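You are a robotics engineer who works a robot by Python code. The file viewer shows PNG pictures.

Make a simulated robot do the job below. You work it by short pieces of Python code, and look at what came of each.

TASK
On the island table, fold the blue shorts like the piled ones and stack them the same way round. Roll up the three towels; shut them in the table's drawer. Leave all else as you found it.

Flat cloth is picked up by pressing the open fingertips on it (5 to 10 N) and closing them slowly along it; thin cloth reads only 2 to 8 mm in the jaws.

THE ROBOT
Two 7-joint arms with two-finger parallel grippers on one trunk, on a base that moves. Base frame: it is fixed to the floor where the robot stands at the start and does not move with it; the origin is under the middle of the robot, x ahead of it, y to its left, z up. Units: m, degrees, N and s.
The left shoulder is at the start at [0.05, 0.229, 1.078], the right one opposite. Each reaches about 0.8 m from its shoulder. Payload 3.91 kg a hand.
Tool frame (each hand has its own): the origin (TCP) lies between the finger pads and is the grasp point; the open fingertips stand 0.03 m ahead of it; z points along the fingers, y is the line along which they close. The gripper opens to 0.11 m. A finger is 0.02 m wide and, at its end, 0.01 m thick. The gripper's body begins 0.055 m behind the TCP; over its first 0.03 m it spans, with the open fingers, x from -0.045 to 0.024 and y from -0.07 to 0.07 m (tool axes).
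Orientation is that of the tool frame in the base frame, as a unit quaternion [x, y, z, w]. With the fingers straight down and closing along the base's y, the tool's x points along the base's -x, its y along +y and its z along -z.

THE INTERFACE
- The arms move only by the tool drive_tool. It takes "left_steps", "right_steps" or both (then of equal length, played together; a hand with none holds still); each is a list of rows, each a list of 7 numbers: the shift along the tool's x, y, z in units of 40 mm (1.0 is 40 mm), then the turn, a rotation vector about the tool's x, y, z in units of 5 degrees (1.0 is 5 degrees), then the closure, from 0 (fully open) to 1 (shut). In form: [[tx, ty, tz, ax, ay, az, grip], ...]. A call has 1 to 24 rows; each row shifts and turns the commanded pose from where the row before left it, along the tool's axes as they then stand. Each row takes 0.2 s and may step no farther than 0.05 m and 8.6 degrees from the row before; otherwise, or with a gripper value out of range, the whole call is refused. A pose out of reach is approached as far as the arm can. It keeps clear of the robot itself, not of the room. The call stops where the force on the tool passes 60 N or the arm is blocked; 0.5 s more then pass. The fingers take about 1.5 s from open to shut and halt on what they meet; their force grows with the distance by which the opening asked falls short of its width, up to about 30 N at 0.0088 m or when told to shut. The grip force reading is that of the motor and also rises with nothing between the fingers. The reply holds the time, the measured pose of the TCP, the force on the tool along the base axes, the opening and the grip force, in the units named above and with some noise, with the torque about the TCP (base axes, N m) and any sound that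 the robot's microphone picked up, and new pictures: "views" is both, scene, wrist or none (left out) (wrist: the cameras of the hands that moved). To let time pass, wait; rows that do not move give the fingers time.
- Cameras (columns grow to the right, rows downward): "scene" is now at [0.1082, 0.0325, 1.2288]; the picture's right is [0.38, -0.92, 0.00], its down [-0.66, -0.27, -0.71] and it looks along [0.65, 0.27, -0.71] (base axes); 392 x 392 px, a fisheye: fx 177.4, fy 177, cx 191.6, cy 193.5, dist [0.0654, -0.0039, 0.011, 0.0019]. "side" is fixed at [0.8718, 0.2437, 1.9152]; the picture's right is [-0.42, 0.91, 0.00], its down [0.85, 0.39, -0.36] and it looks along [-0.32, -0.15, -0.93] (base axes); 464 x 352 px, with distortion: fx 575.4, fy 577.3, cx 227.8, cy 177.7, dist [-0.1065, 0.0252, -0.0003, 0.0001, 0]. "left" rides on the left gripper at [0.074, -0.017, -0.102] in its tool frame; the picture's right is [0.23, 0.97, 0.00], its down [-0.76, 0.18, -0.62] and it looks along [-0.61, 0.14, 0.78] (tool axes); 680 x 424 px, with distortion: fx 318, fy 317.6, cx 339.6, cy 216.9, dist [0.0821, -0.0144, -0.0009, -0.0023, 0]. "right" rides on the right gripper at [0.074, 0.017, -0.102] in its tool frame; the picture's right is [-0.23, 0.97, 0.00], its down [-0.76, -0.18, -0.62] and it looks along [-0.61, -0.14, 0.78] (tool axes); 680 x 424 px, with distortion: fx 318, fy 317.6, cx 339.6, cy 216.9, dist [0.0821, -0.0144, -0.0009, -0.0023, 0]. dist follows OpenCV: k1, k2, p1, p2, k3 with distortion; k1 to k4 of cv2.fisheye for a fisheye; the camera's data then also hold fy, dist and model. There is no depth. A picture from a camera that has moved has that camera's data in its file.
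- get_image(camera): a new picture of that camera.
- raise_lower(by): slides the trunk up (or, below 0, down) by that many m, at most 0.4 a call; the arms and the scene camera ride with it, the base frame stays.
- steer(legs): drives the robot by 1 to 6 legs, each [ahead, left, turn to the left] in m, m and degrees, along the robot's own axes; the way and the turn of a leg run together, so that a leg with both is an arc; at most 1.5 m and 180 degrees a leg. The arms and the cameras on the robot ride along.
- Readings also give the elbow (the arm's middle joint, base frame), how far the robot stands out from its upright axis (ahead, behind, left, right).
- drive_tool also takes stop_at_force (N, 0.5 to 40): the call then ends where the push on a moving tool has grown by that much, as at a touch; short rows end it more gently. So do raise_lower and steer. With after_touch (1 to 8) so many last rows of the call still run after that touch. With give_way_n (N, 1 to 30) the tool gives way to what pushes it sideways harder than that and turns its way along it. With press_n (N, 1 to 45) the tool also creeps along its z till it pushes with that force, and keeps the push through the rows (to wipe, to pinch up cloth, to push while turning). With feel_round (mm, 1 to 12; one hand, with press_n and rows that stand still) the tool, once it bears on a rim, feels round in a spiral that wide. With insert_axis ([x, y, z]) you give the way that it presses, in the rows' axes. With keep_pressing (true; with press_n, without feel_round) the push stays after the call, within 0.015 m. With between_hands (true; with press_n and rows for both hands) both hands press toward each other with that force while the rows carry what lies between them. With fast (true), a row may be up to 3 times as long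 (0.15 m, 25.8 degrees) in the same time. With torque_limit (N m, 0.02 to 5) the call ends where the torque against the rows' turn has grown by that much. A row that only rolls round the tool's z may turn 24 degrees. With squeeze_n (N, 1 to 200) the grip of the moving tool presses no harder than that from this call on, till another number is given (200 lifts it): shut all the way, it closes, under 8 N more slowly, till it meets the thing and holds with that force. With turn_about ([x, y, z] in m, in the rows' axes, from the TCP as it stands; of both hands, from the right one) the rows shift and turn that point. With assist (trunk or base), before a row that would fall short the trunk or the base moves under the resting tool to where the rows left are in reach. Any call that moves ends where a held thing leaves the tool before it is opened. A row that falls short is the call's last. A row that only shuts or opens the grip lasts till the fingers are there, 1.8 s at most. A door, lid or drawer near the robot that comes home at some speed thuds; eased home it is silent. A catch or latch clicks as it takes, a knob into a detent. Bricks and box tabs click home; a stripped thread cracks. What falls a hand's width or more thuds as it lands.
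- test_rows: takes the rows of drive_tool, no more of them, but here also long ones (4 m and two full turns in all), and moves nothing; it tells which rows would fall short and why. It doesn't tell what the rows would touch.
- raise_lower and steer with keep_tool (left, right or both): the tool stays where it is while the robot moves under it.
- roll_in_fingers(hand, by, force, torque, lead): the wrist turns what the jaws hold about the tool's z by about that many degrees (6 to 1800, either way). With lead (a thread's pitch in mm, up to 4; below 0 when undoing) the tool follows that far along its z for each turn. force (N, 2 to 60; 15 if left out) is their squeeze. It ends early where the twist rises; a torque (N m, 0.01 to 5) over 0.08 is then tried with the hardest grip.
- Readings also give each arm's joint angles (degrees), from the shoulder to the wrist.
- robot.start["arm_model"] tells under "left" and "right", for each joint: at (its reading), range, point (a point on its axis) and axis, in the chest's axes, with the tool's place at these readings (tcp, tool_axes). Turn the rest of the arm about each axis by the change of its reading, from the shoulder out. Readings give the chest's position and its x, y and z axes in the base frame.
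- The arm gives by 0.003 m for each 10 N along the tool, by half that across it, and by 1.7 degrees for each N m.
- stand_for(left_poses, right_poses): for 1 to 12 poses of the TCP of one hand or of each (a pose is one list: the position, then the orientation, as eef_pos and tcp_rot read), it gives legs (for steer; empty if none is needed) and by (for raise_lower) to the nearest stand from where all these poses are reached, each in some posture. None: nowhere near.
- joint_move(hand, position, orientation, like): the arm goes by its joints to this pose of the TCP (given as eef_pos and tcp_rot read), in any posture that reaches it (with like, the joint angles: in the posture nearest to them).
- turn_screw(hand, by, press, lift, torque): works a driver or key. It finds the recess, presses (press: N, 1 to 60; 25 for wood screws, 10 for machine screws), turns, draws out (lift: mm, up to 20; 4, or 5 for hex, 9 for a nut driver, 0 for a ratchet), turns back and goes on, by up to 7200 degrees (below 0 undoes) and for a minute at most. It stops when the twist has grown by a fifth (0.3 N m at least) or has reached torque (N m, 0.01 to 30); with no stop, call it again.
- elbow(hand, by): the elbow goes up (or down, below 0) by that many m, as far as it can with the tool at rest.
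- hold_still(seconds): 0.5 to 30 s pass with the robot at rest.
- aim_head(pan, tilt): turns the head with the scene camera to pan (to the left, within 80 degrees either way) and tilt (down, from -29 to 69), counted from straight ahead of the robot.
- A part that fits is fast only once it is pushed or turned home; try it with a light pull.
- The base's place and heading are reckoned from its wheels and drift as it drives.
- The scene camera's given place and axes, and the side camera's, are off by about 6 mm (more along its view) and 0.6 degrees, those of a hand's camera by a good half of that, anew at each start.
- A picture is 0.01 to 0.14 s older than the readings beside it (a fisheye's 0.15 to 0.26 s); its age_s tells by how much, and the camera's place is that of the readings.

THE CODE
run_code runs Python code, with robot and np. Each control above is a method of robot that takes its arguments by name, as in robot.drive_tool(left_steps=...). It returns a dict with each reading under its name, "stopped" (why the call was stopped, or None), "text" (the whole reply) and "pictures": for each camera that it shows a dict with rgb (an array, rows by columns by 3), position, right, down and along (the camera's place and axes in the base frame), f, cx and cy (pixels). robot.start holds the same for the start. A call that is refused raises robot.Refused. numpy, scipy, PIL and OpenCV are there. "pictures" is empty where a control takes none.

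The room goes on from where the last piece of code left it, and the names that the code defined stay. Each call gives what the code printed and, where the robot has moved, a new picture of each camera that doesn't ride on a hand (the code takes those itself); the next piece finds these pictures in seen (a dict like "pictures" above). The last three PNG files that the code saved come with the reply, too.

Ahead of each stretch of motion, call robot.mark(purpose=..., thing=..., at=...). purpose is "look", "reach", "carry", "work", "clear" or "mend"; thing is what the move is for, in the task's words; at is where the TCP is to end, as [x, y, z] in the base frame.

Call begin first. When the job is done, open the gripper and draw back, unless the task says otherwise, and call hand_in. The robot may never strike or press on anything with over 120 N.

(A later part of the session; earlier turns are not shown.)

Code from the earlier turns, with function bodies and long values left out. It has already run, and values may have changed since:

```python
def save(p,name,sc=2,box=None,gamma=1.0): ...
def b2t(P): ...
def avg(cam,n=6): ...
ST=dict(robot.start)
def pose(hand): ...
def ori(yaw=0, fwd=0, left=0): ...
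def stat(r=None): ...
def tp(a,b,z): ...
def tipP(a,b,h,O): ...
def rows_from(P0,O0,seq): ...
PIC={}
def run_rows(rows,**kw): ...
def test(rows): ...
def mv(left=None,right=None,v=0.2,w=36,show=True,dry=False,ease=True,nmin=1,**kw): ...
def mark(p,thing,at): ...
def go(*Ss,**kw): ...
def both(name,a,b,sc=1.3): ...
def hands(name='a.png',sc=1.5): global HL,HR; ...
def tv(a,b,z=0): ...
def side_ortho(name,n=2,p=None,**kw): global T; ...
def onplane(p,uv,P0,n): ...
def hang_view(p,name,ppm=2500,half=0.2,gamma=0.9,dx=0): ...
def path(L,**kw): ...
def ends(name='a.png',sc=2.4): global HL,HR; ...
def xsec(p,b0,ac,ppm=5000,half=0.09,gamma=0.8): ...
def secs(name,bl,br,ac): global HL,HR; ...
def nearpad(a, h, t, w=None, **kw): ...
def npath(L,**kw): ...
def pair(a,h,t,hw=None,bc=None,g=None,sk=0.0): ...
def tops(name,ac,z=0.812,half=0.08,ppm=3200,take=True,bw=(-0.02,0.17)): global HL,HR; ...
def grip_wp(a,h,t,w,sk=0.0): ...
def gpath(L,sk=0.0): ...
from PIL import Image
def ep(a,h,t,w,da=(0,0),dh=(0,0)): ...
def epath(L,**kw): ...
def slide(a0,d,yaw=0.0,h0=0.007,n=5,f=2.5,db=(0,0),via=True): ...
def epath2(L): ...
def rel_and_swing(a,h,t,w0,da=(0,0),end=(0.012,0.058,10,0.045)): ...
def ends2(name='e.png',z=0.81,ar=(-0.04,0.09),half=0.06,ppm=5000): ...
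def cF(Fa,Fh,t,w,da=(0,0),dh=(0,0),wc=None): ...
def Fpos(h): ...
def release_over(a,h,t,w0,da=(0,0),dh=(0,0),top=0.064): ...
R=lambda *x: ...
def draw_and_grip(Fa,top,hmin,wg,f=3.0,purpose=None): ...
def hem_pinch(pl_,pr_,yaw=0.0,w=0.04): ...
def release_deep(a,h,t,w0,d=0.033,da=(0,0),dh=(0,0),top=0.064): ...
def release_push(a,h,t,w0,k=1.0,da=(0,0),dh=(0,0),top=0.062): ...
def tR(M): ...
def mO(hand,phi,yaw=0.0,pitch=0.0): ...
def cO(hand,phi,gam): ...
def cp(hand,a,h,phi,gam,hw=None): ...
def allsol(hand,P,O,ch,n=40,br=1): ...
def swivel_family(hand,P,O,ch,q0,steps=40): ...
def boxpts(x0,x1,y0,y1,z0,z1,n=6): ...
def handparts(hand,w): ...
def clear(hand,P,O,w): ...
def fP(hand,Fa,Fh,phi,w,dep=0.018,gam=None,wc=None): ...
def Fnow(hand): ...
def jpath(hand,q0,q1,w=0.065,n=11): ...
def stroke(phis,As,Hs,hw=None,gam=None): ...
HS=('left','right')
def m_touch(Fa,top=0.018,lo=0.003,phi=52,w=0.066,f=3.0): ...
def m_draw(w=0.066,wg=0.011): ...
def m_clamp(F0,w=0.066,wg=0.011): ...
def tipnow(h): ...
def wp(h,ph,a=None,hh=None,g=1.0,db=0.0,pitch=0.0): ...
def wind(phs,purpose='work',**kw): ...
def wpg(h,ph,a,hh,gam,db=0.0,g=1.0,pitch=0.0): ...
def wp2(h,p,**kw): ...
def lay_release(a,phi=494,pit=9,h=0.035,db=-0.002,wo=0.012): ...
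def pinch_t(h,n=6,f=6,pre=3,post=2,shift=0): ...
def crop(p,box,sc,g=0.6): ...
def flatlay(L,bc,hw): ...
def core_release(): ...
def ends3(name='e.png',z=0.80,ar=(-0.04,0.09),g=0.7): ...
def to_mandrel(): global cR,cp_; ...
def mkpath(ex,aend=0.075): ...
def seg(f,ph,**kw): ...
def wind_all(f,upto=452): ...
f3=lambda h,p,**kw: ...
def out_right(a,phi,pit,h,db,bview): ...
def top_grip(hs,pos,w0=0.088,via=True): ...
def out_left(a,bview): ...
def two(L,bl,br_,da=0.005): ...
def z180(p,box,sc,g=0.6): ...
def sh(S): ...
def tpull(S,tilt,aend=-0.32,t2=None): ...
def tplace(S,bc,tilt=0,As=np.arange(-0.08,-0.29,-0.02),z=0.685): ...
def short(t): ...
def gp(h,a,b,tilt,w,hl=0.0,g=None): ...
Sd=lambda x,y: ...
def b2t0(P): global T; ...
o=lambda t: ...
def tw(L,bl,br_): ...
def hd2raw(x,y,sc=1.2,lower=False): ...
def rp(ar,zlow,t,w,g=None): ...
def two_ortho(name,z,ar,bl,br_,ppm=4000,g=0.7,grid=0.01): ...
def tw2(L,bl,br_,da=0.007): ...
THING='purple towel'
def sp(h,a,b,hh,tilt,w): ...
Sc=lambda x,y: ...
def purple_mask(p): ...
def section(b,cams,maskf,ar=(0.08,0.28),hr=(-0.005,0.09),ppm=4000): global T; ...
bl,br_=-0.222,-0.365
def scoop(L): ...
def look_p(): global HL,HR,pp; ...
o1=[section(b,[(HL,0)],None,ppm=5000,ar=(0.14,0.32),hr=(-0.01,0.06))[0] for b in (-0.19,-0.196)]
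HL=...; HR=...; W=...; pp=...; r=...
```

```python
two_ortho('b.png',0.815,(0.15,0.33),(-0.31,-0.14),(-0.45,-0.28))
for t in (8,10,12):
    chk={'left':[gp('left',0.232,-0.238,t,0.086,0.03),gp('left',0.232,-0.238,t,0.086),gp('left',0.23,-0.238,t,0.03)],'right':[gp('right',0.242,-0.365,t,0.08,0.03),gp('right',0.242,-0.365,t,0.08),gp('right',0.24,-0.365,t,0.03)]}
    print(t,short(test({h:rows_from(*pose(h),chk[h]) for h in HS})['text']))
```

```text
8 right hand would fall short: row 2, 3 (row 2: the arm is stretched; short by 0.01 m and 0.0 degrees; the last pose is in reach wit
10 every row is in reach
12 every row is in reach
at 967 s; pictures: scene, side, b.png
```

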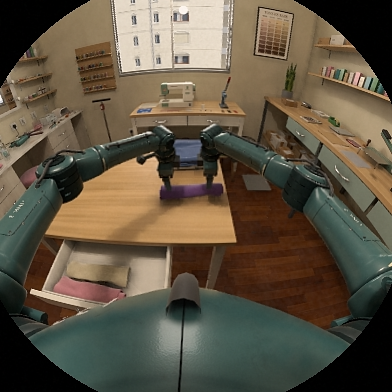

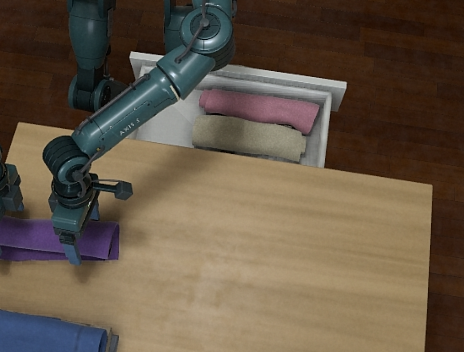

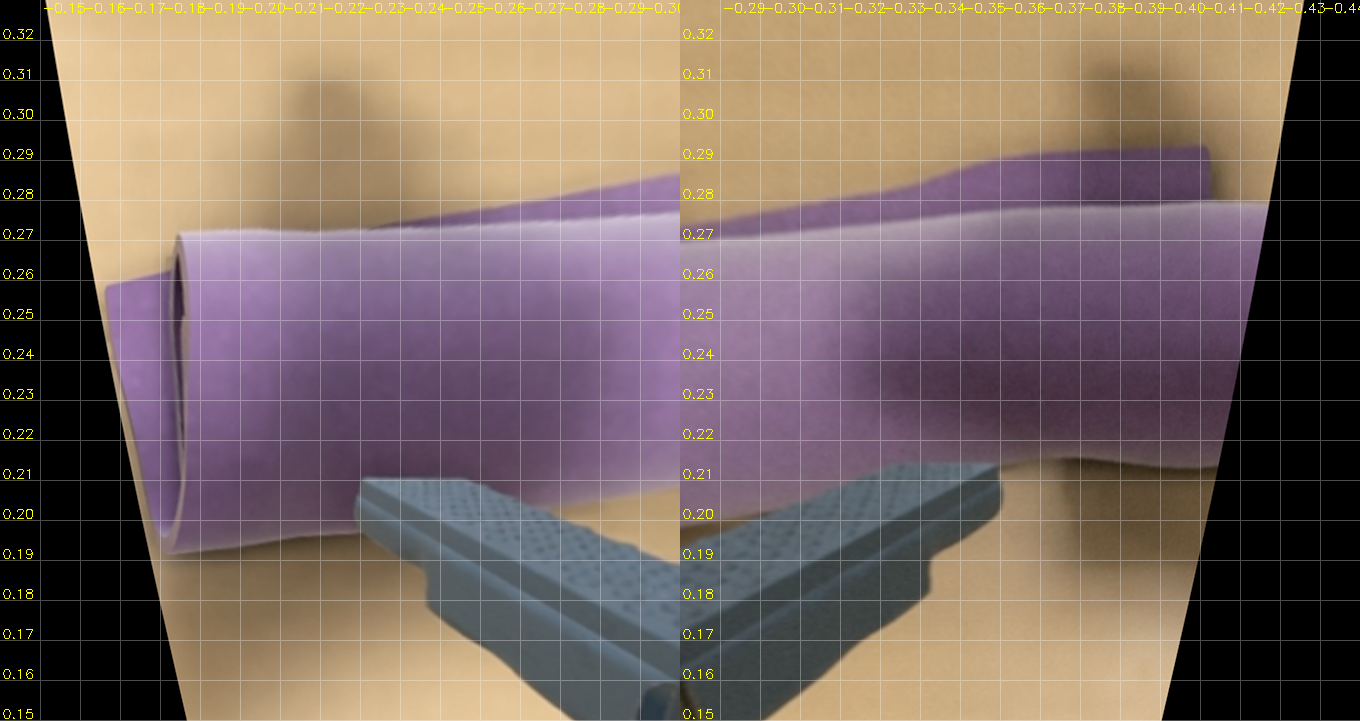

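```python
bl,br_=-0.238,-0.362
W={'left':[gp('left',0.231,bl,12,0.091,0.03),gp('left',0.2355,bl,10,0.087,0.0)],'right':[gp('right',0.241,br_,13,0.084,0.03),gp('right',0.2455,br_,12,0.076,0.0)]}
W2={'left':[gp('left',a,bl,t,w) for a,t,w in ((0.241,12,0.072),(0.246,14,0.058),(0.25,17,0.045),(0.252,19,0.035),(0.252,20,0.029))],
    'right':[gp('right',a,br_,t,w) for a,t,w in ((0.248,13,0.066),(0.252,15,0.055),(0.256,17,0.044),(0.258,19,0.035),(0.258,20,0.029))]}
t=test({h:rows_from(*pose(h),W[h]+W2[h]) for h in HS})['text']; print(t)
if 'every row' in t:
    mark('reach',THING,W['left'][-1][0])
    r=mv(**W,v=0.08,show=False); print(r['stopped'],ST['left_contact_force'],ST['right_contact_force'])
    if not r['stopped']:
        mark('work',THING,W2['left'][-1][0])
        r=run_rows({h:rows_from(*pose(h),W2[h])+[[0,0,0,0,0,0,1.0]] for h in HS},squeeze_n=9); stat(r)
    look_p()
```

```text
every row is in reach
None [0.2, -0.7, 0.6] [0.0, 0.7, -0.7]
l tab [ 0.2417 -0.2387  0.8434] z [ 0.3453 -0.0026 -0.9385] F [0.7, -1.2, 2.2] w 0.017 gf 6.6 q [ 80   6 -96  44  74 -63 -46]
r tab [ 0.2473 -0.3618  0.8387] z [ 0.3461  0.0029 -0.9382] F [-0.4, 0.7, 0.7] w 0.0166 gf 5.5 q [ 75   2 -84  39  63 -67 -49]
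base [-0.4197 -0.3095] 0.4 chest z 1.1378 t 975.2
  > left joints allow a turn about the tool's z of: [120.0, -220.0]
  > right joints allow a turn about the tool's z of: [230.0, -120.0]
at 975 s; pictures: scene, side, a.png, d.png
```

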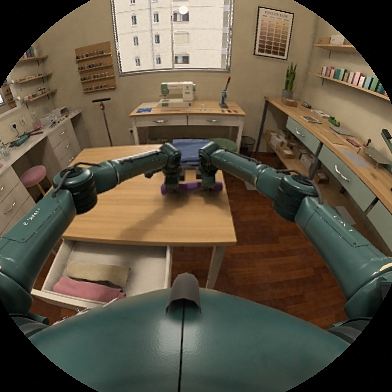

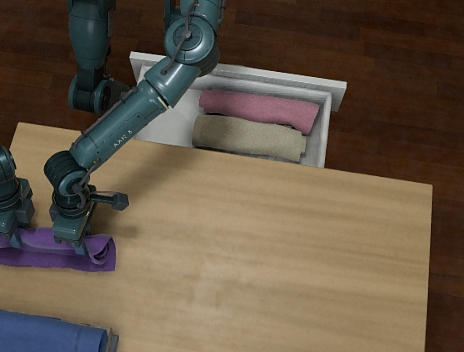

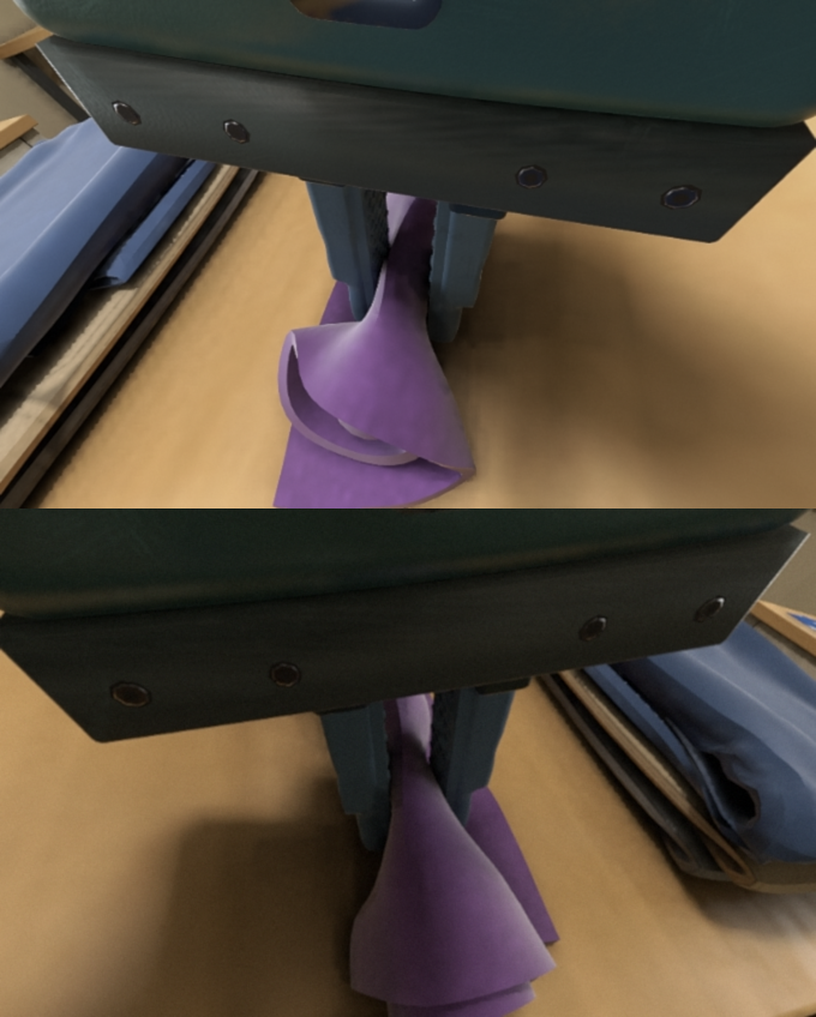

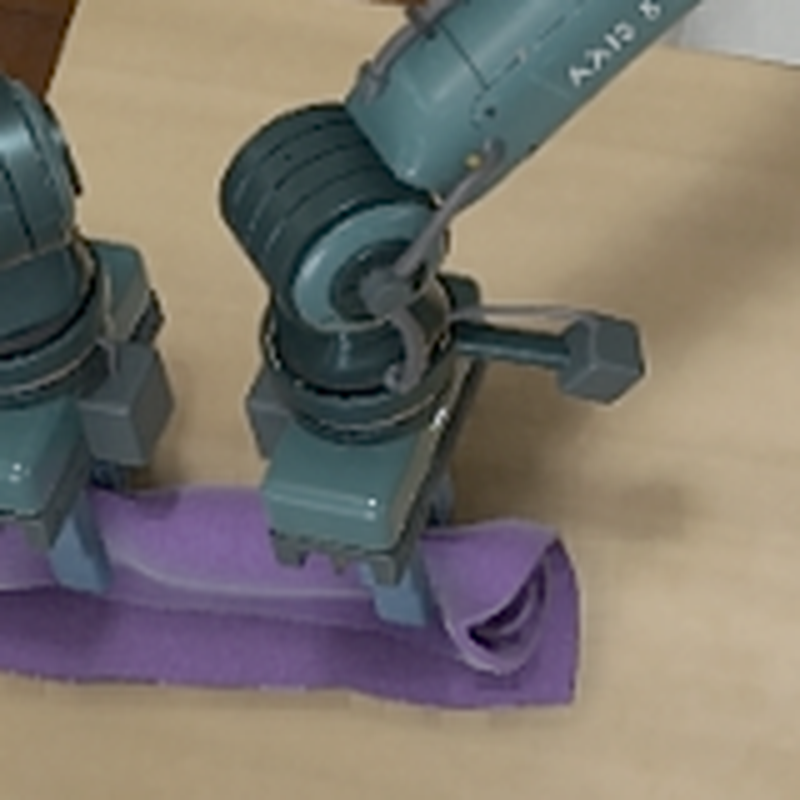

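```python
BL_,BR_=0.098,-0.026
S=(-0.478,-0.03); d=sh(S); dd=b2t(tp(0,0,0)+d)[:2]; print(dd)
W={}
for h,b in (('left',BL_),('right',BR_)):
    s=1 if h=='left' else -1; P,O=pose(h); O2=ori(-90*s,12,0)
    W[h]=[(P+tv(-0.015,0.005,0.045),ori(-90*s,18,0),1.0),(tipP(0.135,b,0.11+(0.0045 if s>0 else 0),O2)+d,O2,1.0)]
chk=tw2([(0.09,0.835,0,1.0),(0.04,0.812,-18,1.0),(0.07,0.81,-6,1.0)],BL_,BR_,da=0.005)
t=test({h:rows_from(*pose(h),W[h]+[(x[0]+d,x[1],x[2]) for x in chk[h]]) for h in HS})['text']; print(t)
if 'every row' in t:
    mark('carry',THING,chk['left'][1][0])
    r=mv(**W,v=0.14,show=False); print(r['stopped'])
    if not r['stopped']:
        r=go((-0.478,-0.25,0.0),(S[0],S[1],0.0))
    hands('a.png',1.2)
    pp=avg('side',5); save(pp,'d.png',4,(130,110,380,270),gamma=0.7)
    ps=avg('scene',6); save(ps,'c.png',9,(110,160,250,240),gamma=0.7)
```

```text
[ 0.0583 -0.2795]
every row is in reach
None
legs [[-0.058  0.06  -0.4  ]
 [ 0.     0.22   0.   ]]
l tab [0.1292 0.1037 0.9439] z [ 0.2124  0.0006 -0.9772] F [0.5, -1.2, 0.2] w 0.016 gf 6.0 q [ 91  22 -93  68  83 -79 -43]
r tab [ 0.1298 -0.0204  0.9391] z [ 0.2088 -0.0048 -0.9779] F [-0.3, 0.9, -0.8] w 0.0157 gf 5.9 q [ 84   1 -80  52  70 -86 -40]
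base [-0.4785 -0.0249] 0.1 chest z 1.1384 t 980.5
at 981 s; pictures: scene, side, a.png, d.png, c.png
```

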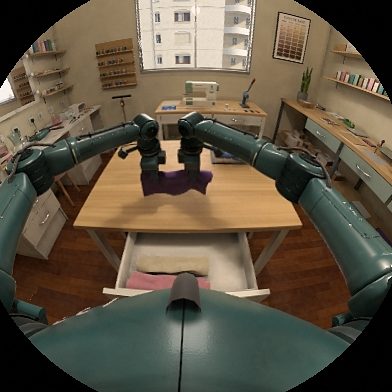

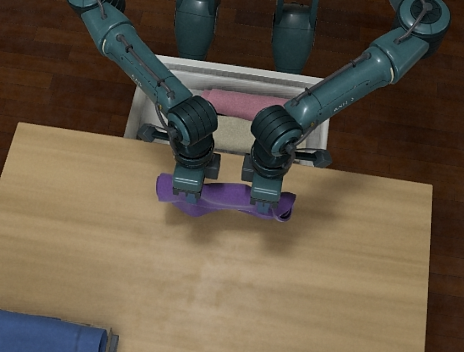

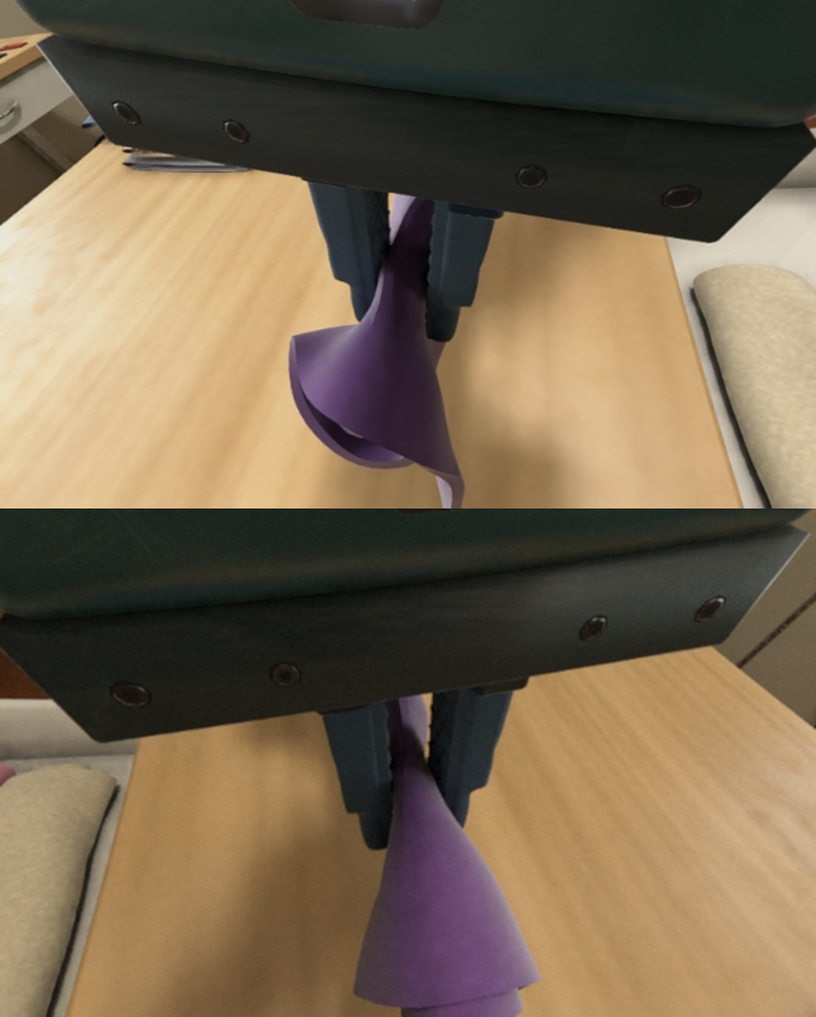

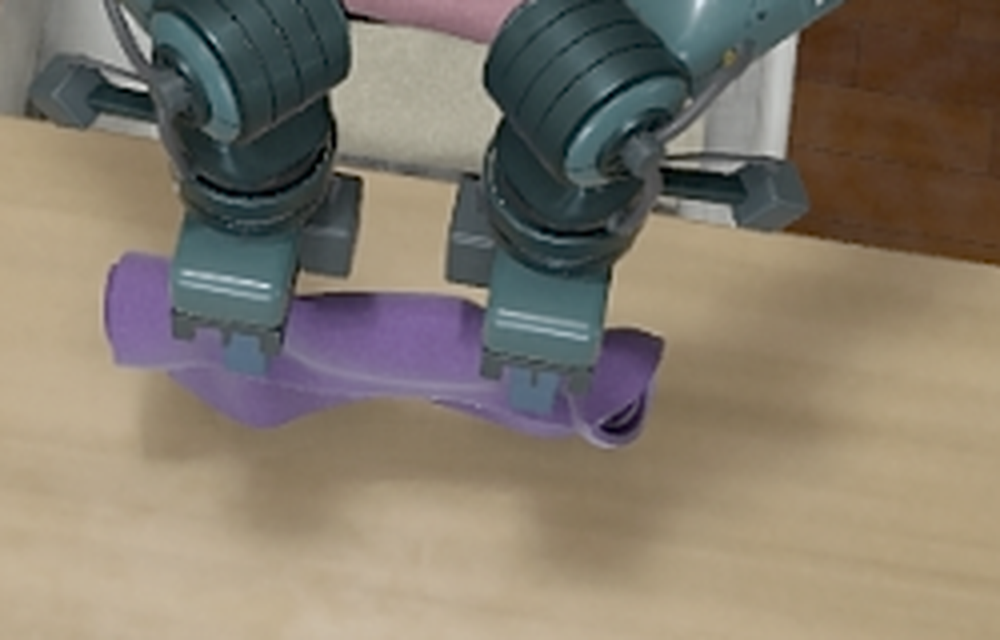

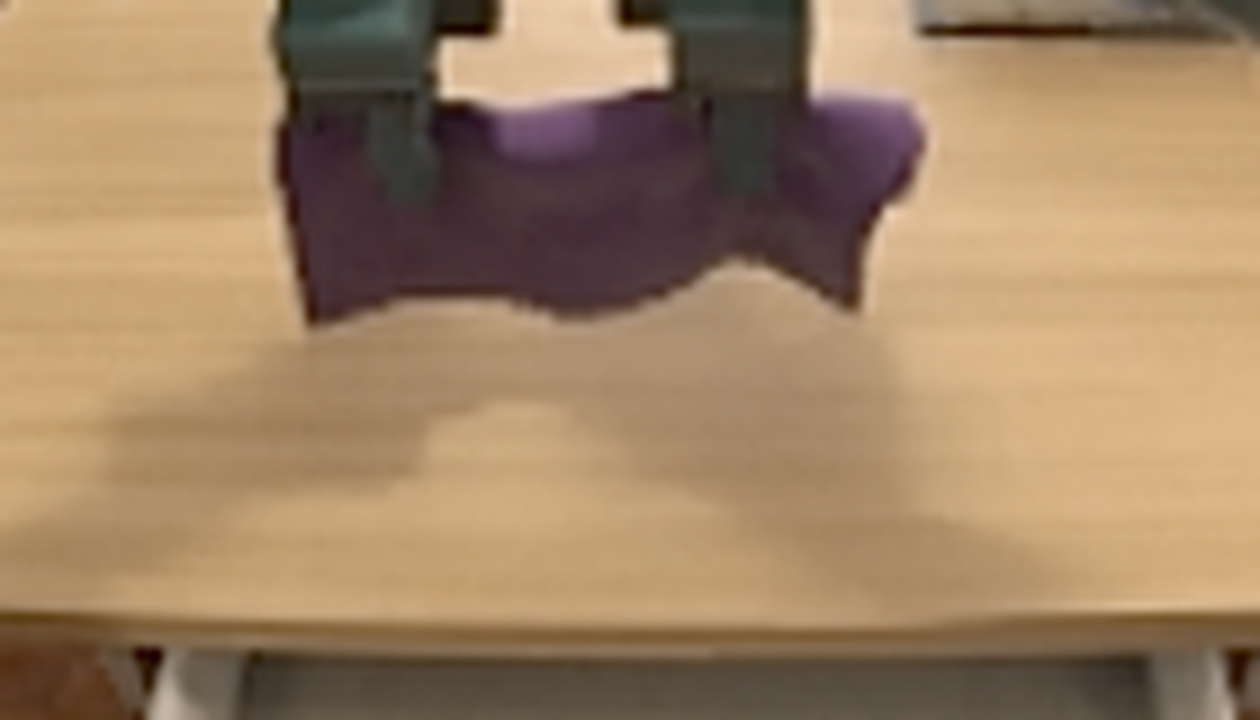

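```python
BL_,BR_=0.102,-0.022
W=tw2([(0.128,0.868,9,1.0),(0.10,0.842,1,1.0),(0.065,0.82,-9,1.0),(0.04,0.812,-17,1.0)],BL_,BR_,da=0.004)
r=mv(**W,dry=True,v=0.09)
if 'every row' in r['text']:
    r=mv(**W,v=0.09)
    hands('a.png',1.2)
    pp=avg('side',5); save(pp,'d.png',4,(130,110,380,270),gamma=0.7)
```

```text
9 rows: every row is in reach
l tab [0.0525 0.1021 0.8469] z [-0.2909 -0.0013 -0.9568] F [0.7, -0.5, 2.7] w 0.016 gf 7.3 q [ 80  17 -94  56  97 -92 -51]
r tab [ 0.0486 -0.0212  0.8425] z [-0.2953 -0.0018 -0.9554] F [2.1, -0.4, 2.1] w 0.0157 gf 6.4 q [ 73  -4 -77  38  80 -98 -48]
base [-0.4785 -0.0246] 0.1 chest z 1.1379 t 982.8
  > left joints allow a turn about the tool's z of: [120.0, -220.0]
  > right joints allow a turn about the tool's z of: [220.0, -120.0]
  err left 1.7 mm 0.1 deg
  err right 2.0 mm 0.2 deg
at 983 s; pictures: scene, side, a.png, d.png
```

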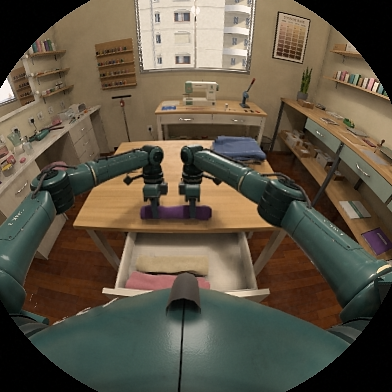

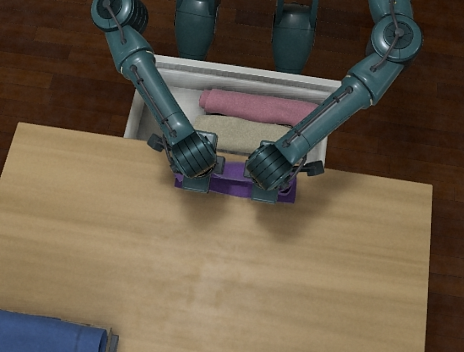

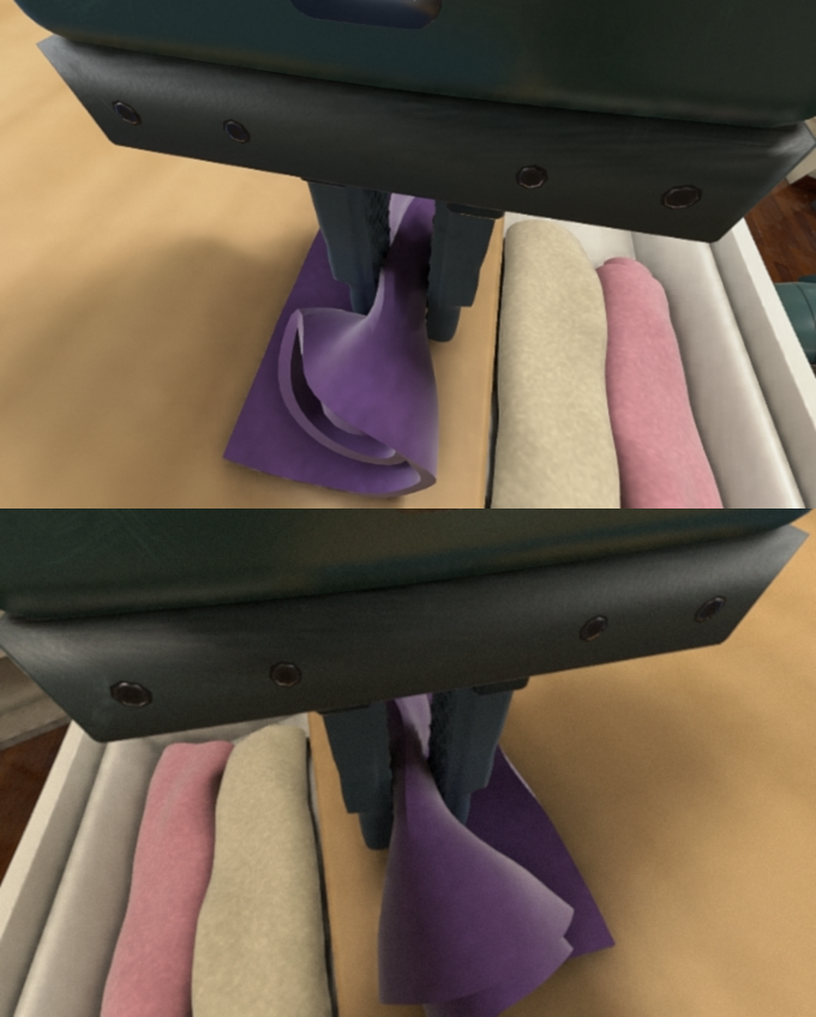

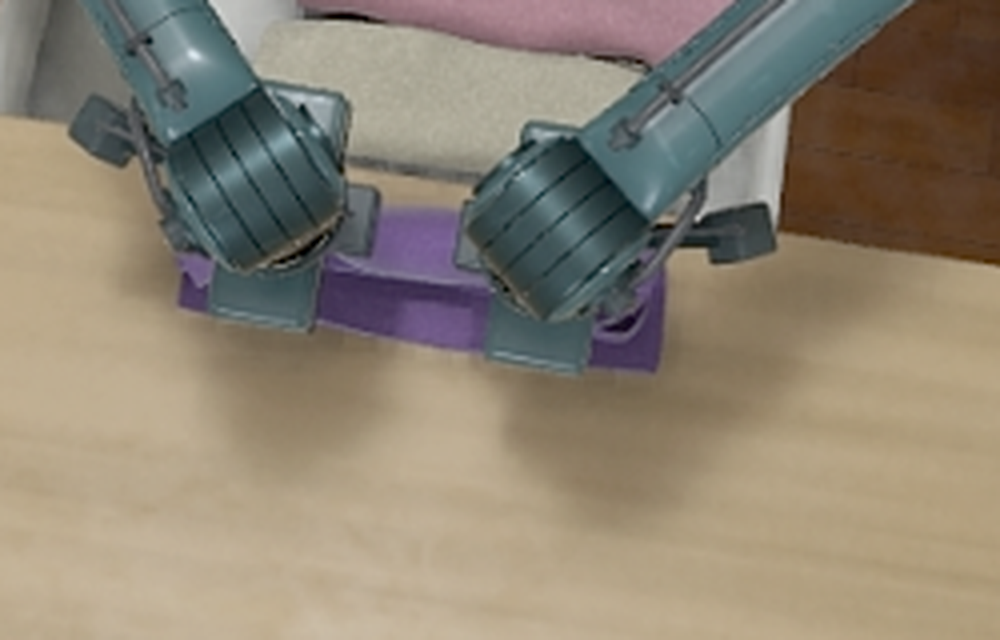

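```python
mark('clear',THING,tp(0.075,BL_,0.845))
W=tw2([rp(0.032,0.809,-14,0.03),rp(0.031,0.809,-10,0.044),rp(0.030,0.809,-6,0.058),rp(0.029,0.809,-2,0.072),rp(0.028,0.808,2,0.085),rp(0.028,0.806,6,0.094)],BL_,BR_,da=0.004)
r=run_rows({h:rows_from(*pose(h),W[h]) for h in HS},squeeze_n=200); stat(r)
hands('a.png',1.2)
two_ortho('b.png',0.815,(-0.02,0.16),(0.04,0.21),(-0.12,0.05))
pp=avg('side',5); save(pp,'d.png',4,(130,110,380,270),gamma=0.7)
```

```text
l tab [0.0748 0.1017 0.8439] z [ 0.0975  0.0009 -0.9952] F [0.2, -0.5, 0.1] w 0.0944 gf 0.1 q [ 81  25 -96  76  80 -76 -38]
r tab [ 0.0715 -0.0222  0.8398] z [ 0.1063  0.0023 -0.9943] F [0.3, 0.2, -0.7] w 0.0944 gf 0.4 q [ 73   6 -83  63  68 -83 -32]
base [-0.4785 -0.0246] 0.1 chest z 1.1388 t 985.0
  > left joints allow a turn about the tool's z of: [130.0, -210.0]
  > right joints allow a turn about the tool's z of: [230.0, -140.0]
at 985 s; pictures: scene, side, a.png, b.png, d.png
```

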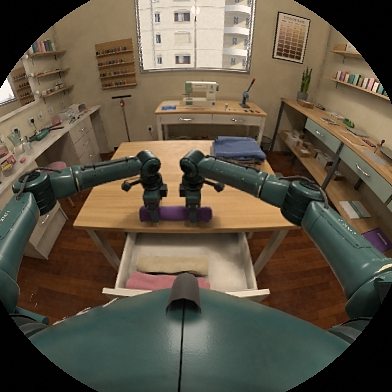

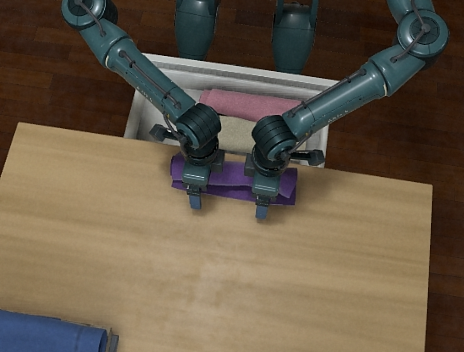

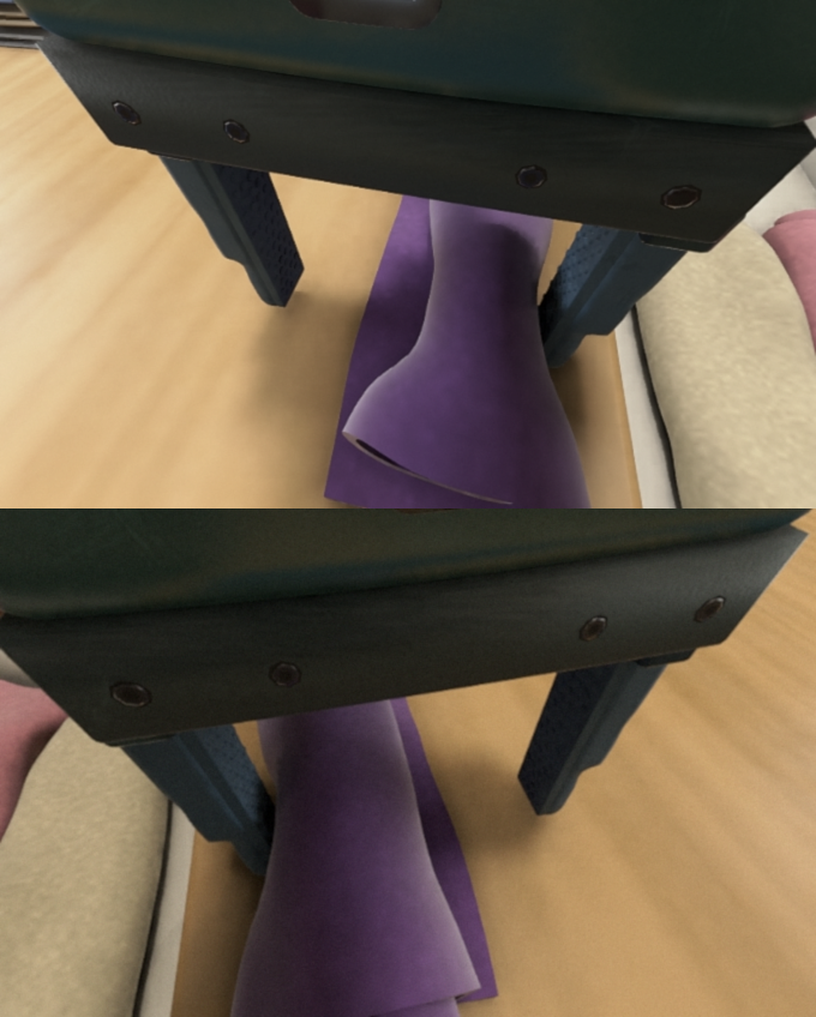

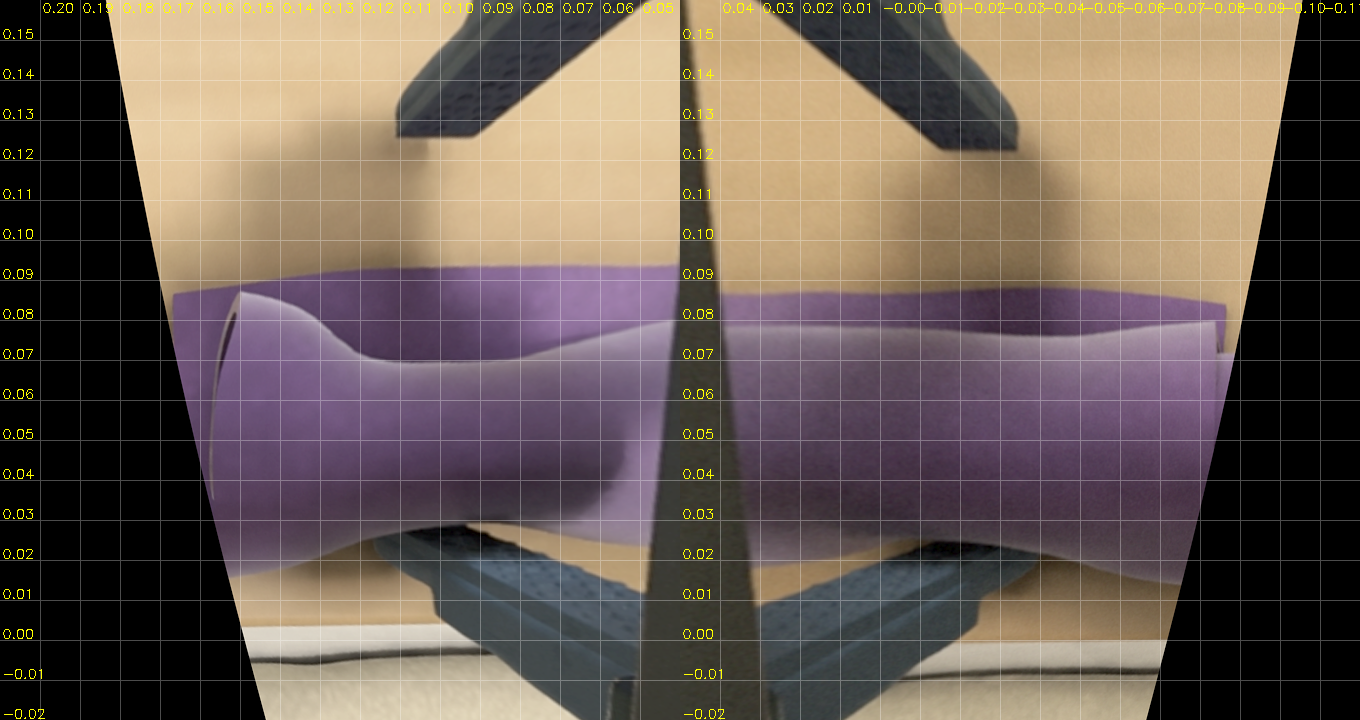

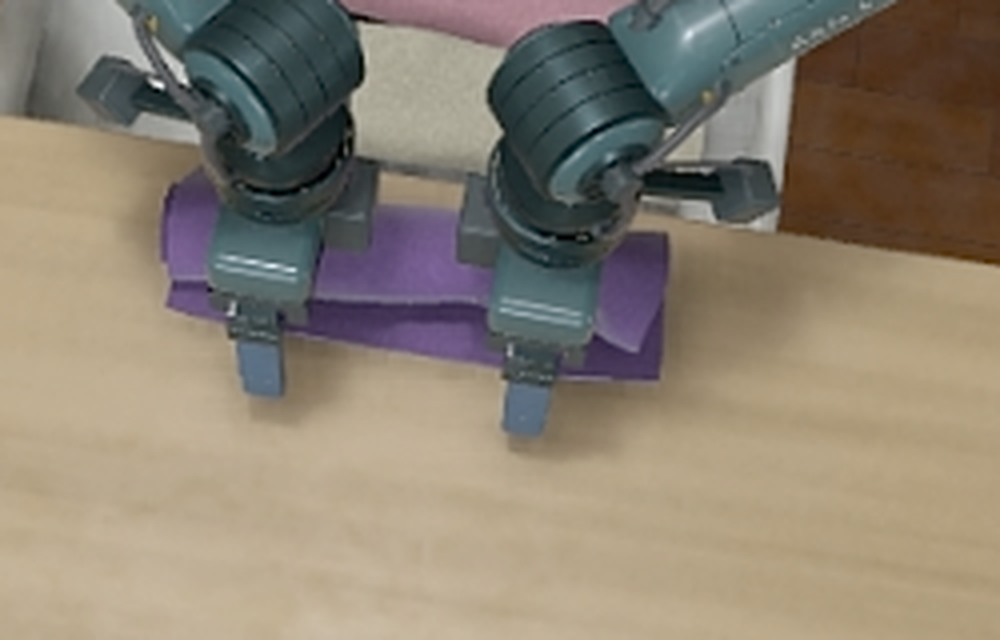

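```python
def sc2(L,da=0.004):
    return {'left':[sp('left',x[0]+da,BL_,x[1],x[2],x[3] if len(x)>3 else 0.095) for x in L],'right':[sp('right',x[0],BR_,x[1],x[2],x[3] if len(x)>3 else 0.095) for x in L]}
W=sc2([(0.031,0.018,10),(0.04,0.031,16),(0.058,0.036,22),(0.078,0.033,26)])
mark('work',THING,W['left'][-1][0])
r=mv(**W,v=0.05)
hands('a.png',1.2)
two_ortho('b.png',0.815,(-0.02,0.16),(0.04,0.21),(-0.12,0.05))
pp=avg('side',5); save(pp,'d.png',4,(130,110,380,270),gamma=0.7)
```

```text
l tab [0.1116 0.102  0.8864] z [ 0.4367  0.0054 -0.8996] F [0.7, -0.8, 0.1] w 0.0944 gf 0.1 q [ 85  29 -97  86  63 -67 -26]
r tab [ 0.1072 -0.0212  0.8817] z [ 0.4377  0.0009 -0.8991] F [-1.1, 1.3, -0.6] w 0.0944 gf 0.0 q [ 76  10 -86  74  52 -77 -23]
base [-0.4785 -0.0246] 0.1 chest z 1.1392 t 987.1
  > left joints allow a turn about the tool's z of: [150.0, -260.0]
  > right joints allow a turn about the tool's z of: [240.0, -160.0]
  err left 0.6 mm 0.3 deg
  err right 1.0 mm 0.1 deg
at 987 s; pictures: scene, side, a.png, b.png, d.png
```

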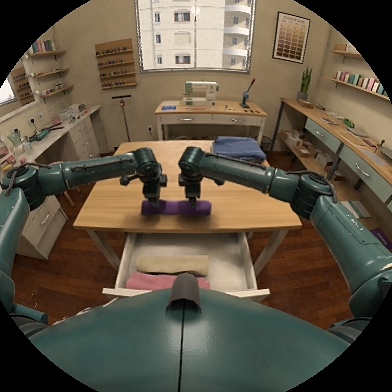

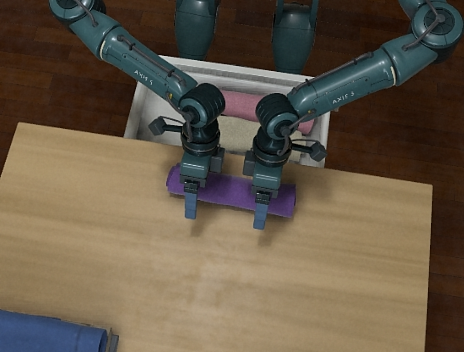

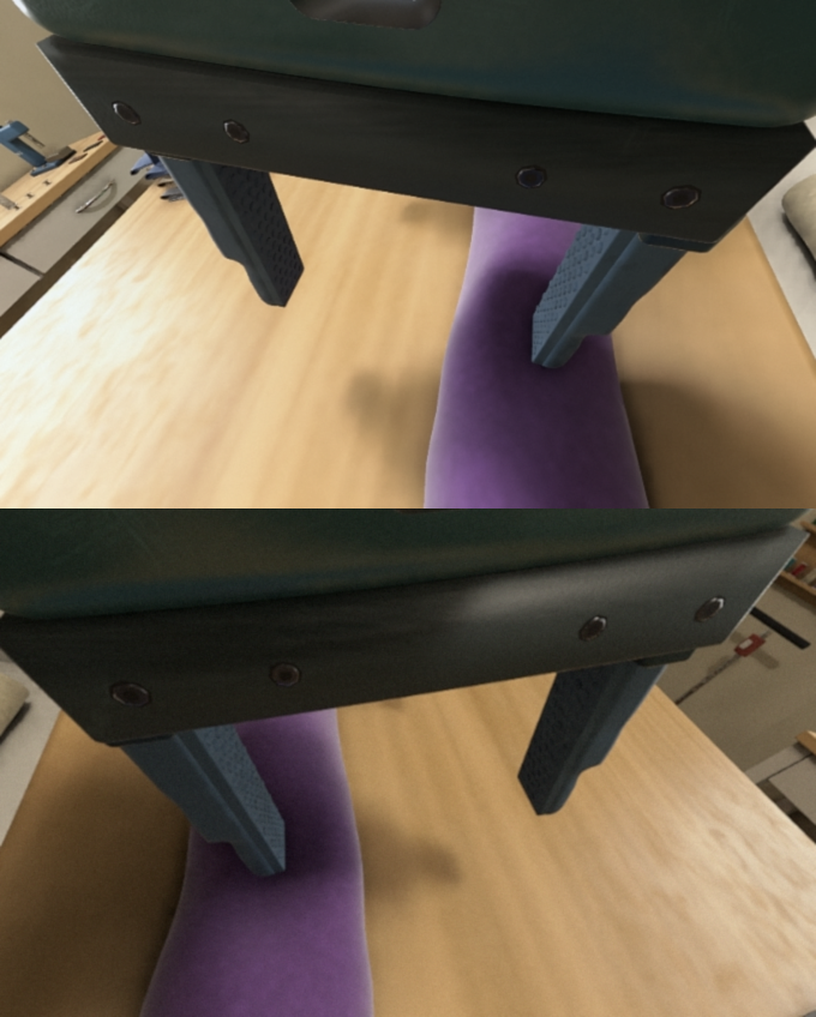

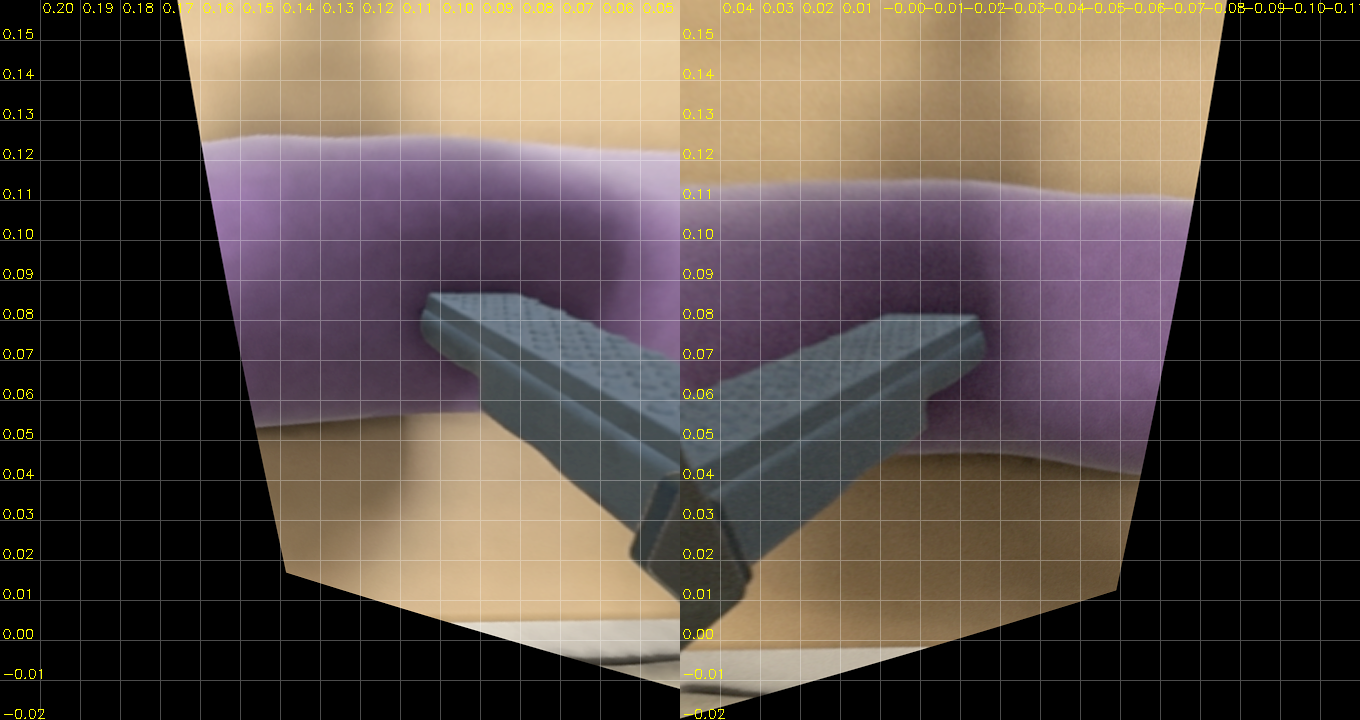

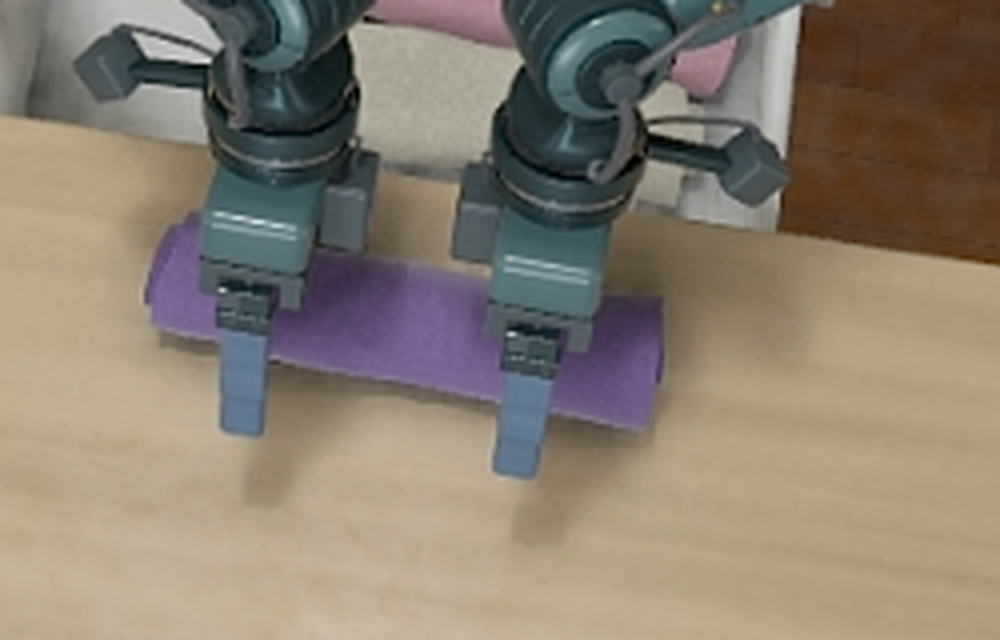

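```python
W=sc2([(0.076,0.047,26,0.093),(0.045,0.05,27,0.09),(0.024,0.035,28,0.088)])
mark('reach',THING,sc2([(0.03,0.006,28,0.085)])['left'][0][0])
r=mv(**W,v=0.06)
hands('a.png',1.2)
two_ortho('b.png',0.815,(-0.02,0.16),(0.04,0.21),(-0.12,0.05))
pp=avg('side',5); save(pp,'d.png',4,(130,110,380,270),gamma=0.7)
```

```text
l tab [0.0525 0.1017 0.8869] z [ 0.4746 -0.004  -0.8802] F [0.8, -0.3, 0.5] w 0.0883 gf 0.0 q [  86   35 -100  103   56  -70  -14]
r tab [ 0.0497 -0.0233  0.8823] z [ 0.4664  0.0026 -0.8846] F [-0.6, 1.3, -0.7] w 0.0883 gf 0.1 q [ 76  15 -88  91  49 -82 -12]
base [-0.4785 -0.0246] 0.1 chest z 1.1391 t 989.1
  > left joints allow a turn about the tool's z of: [180.0, -250.0]
  > right joints allow a turn about the tool's z of: [240.0, -180.0]
  err left 0.5 mm 0.4 deg
  err right 1.6 mm 0.3 deg
at 989 s; pictures: scene, side, a.png, b.png, d.png
```

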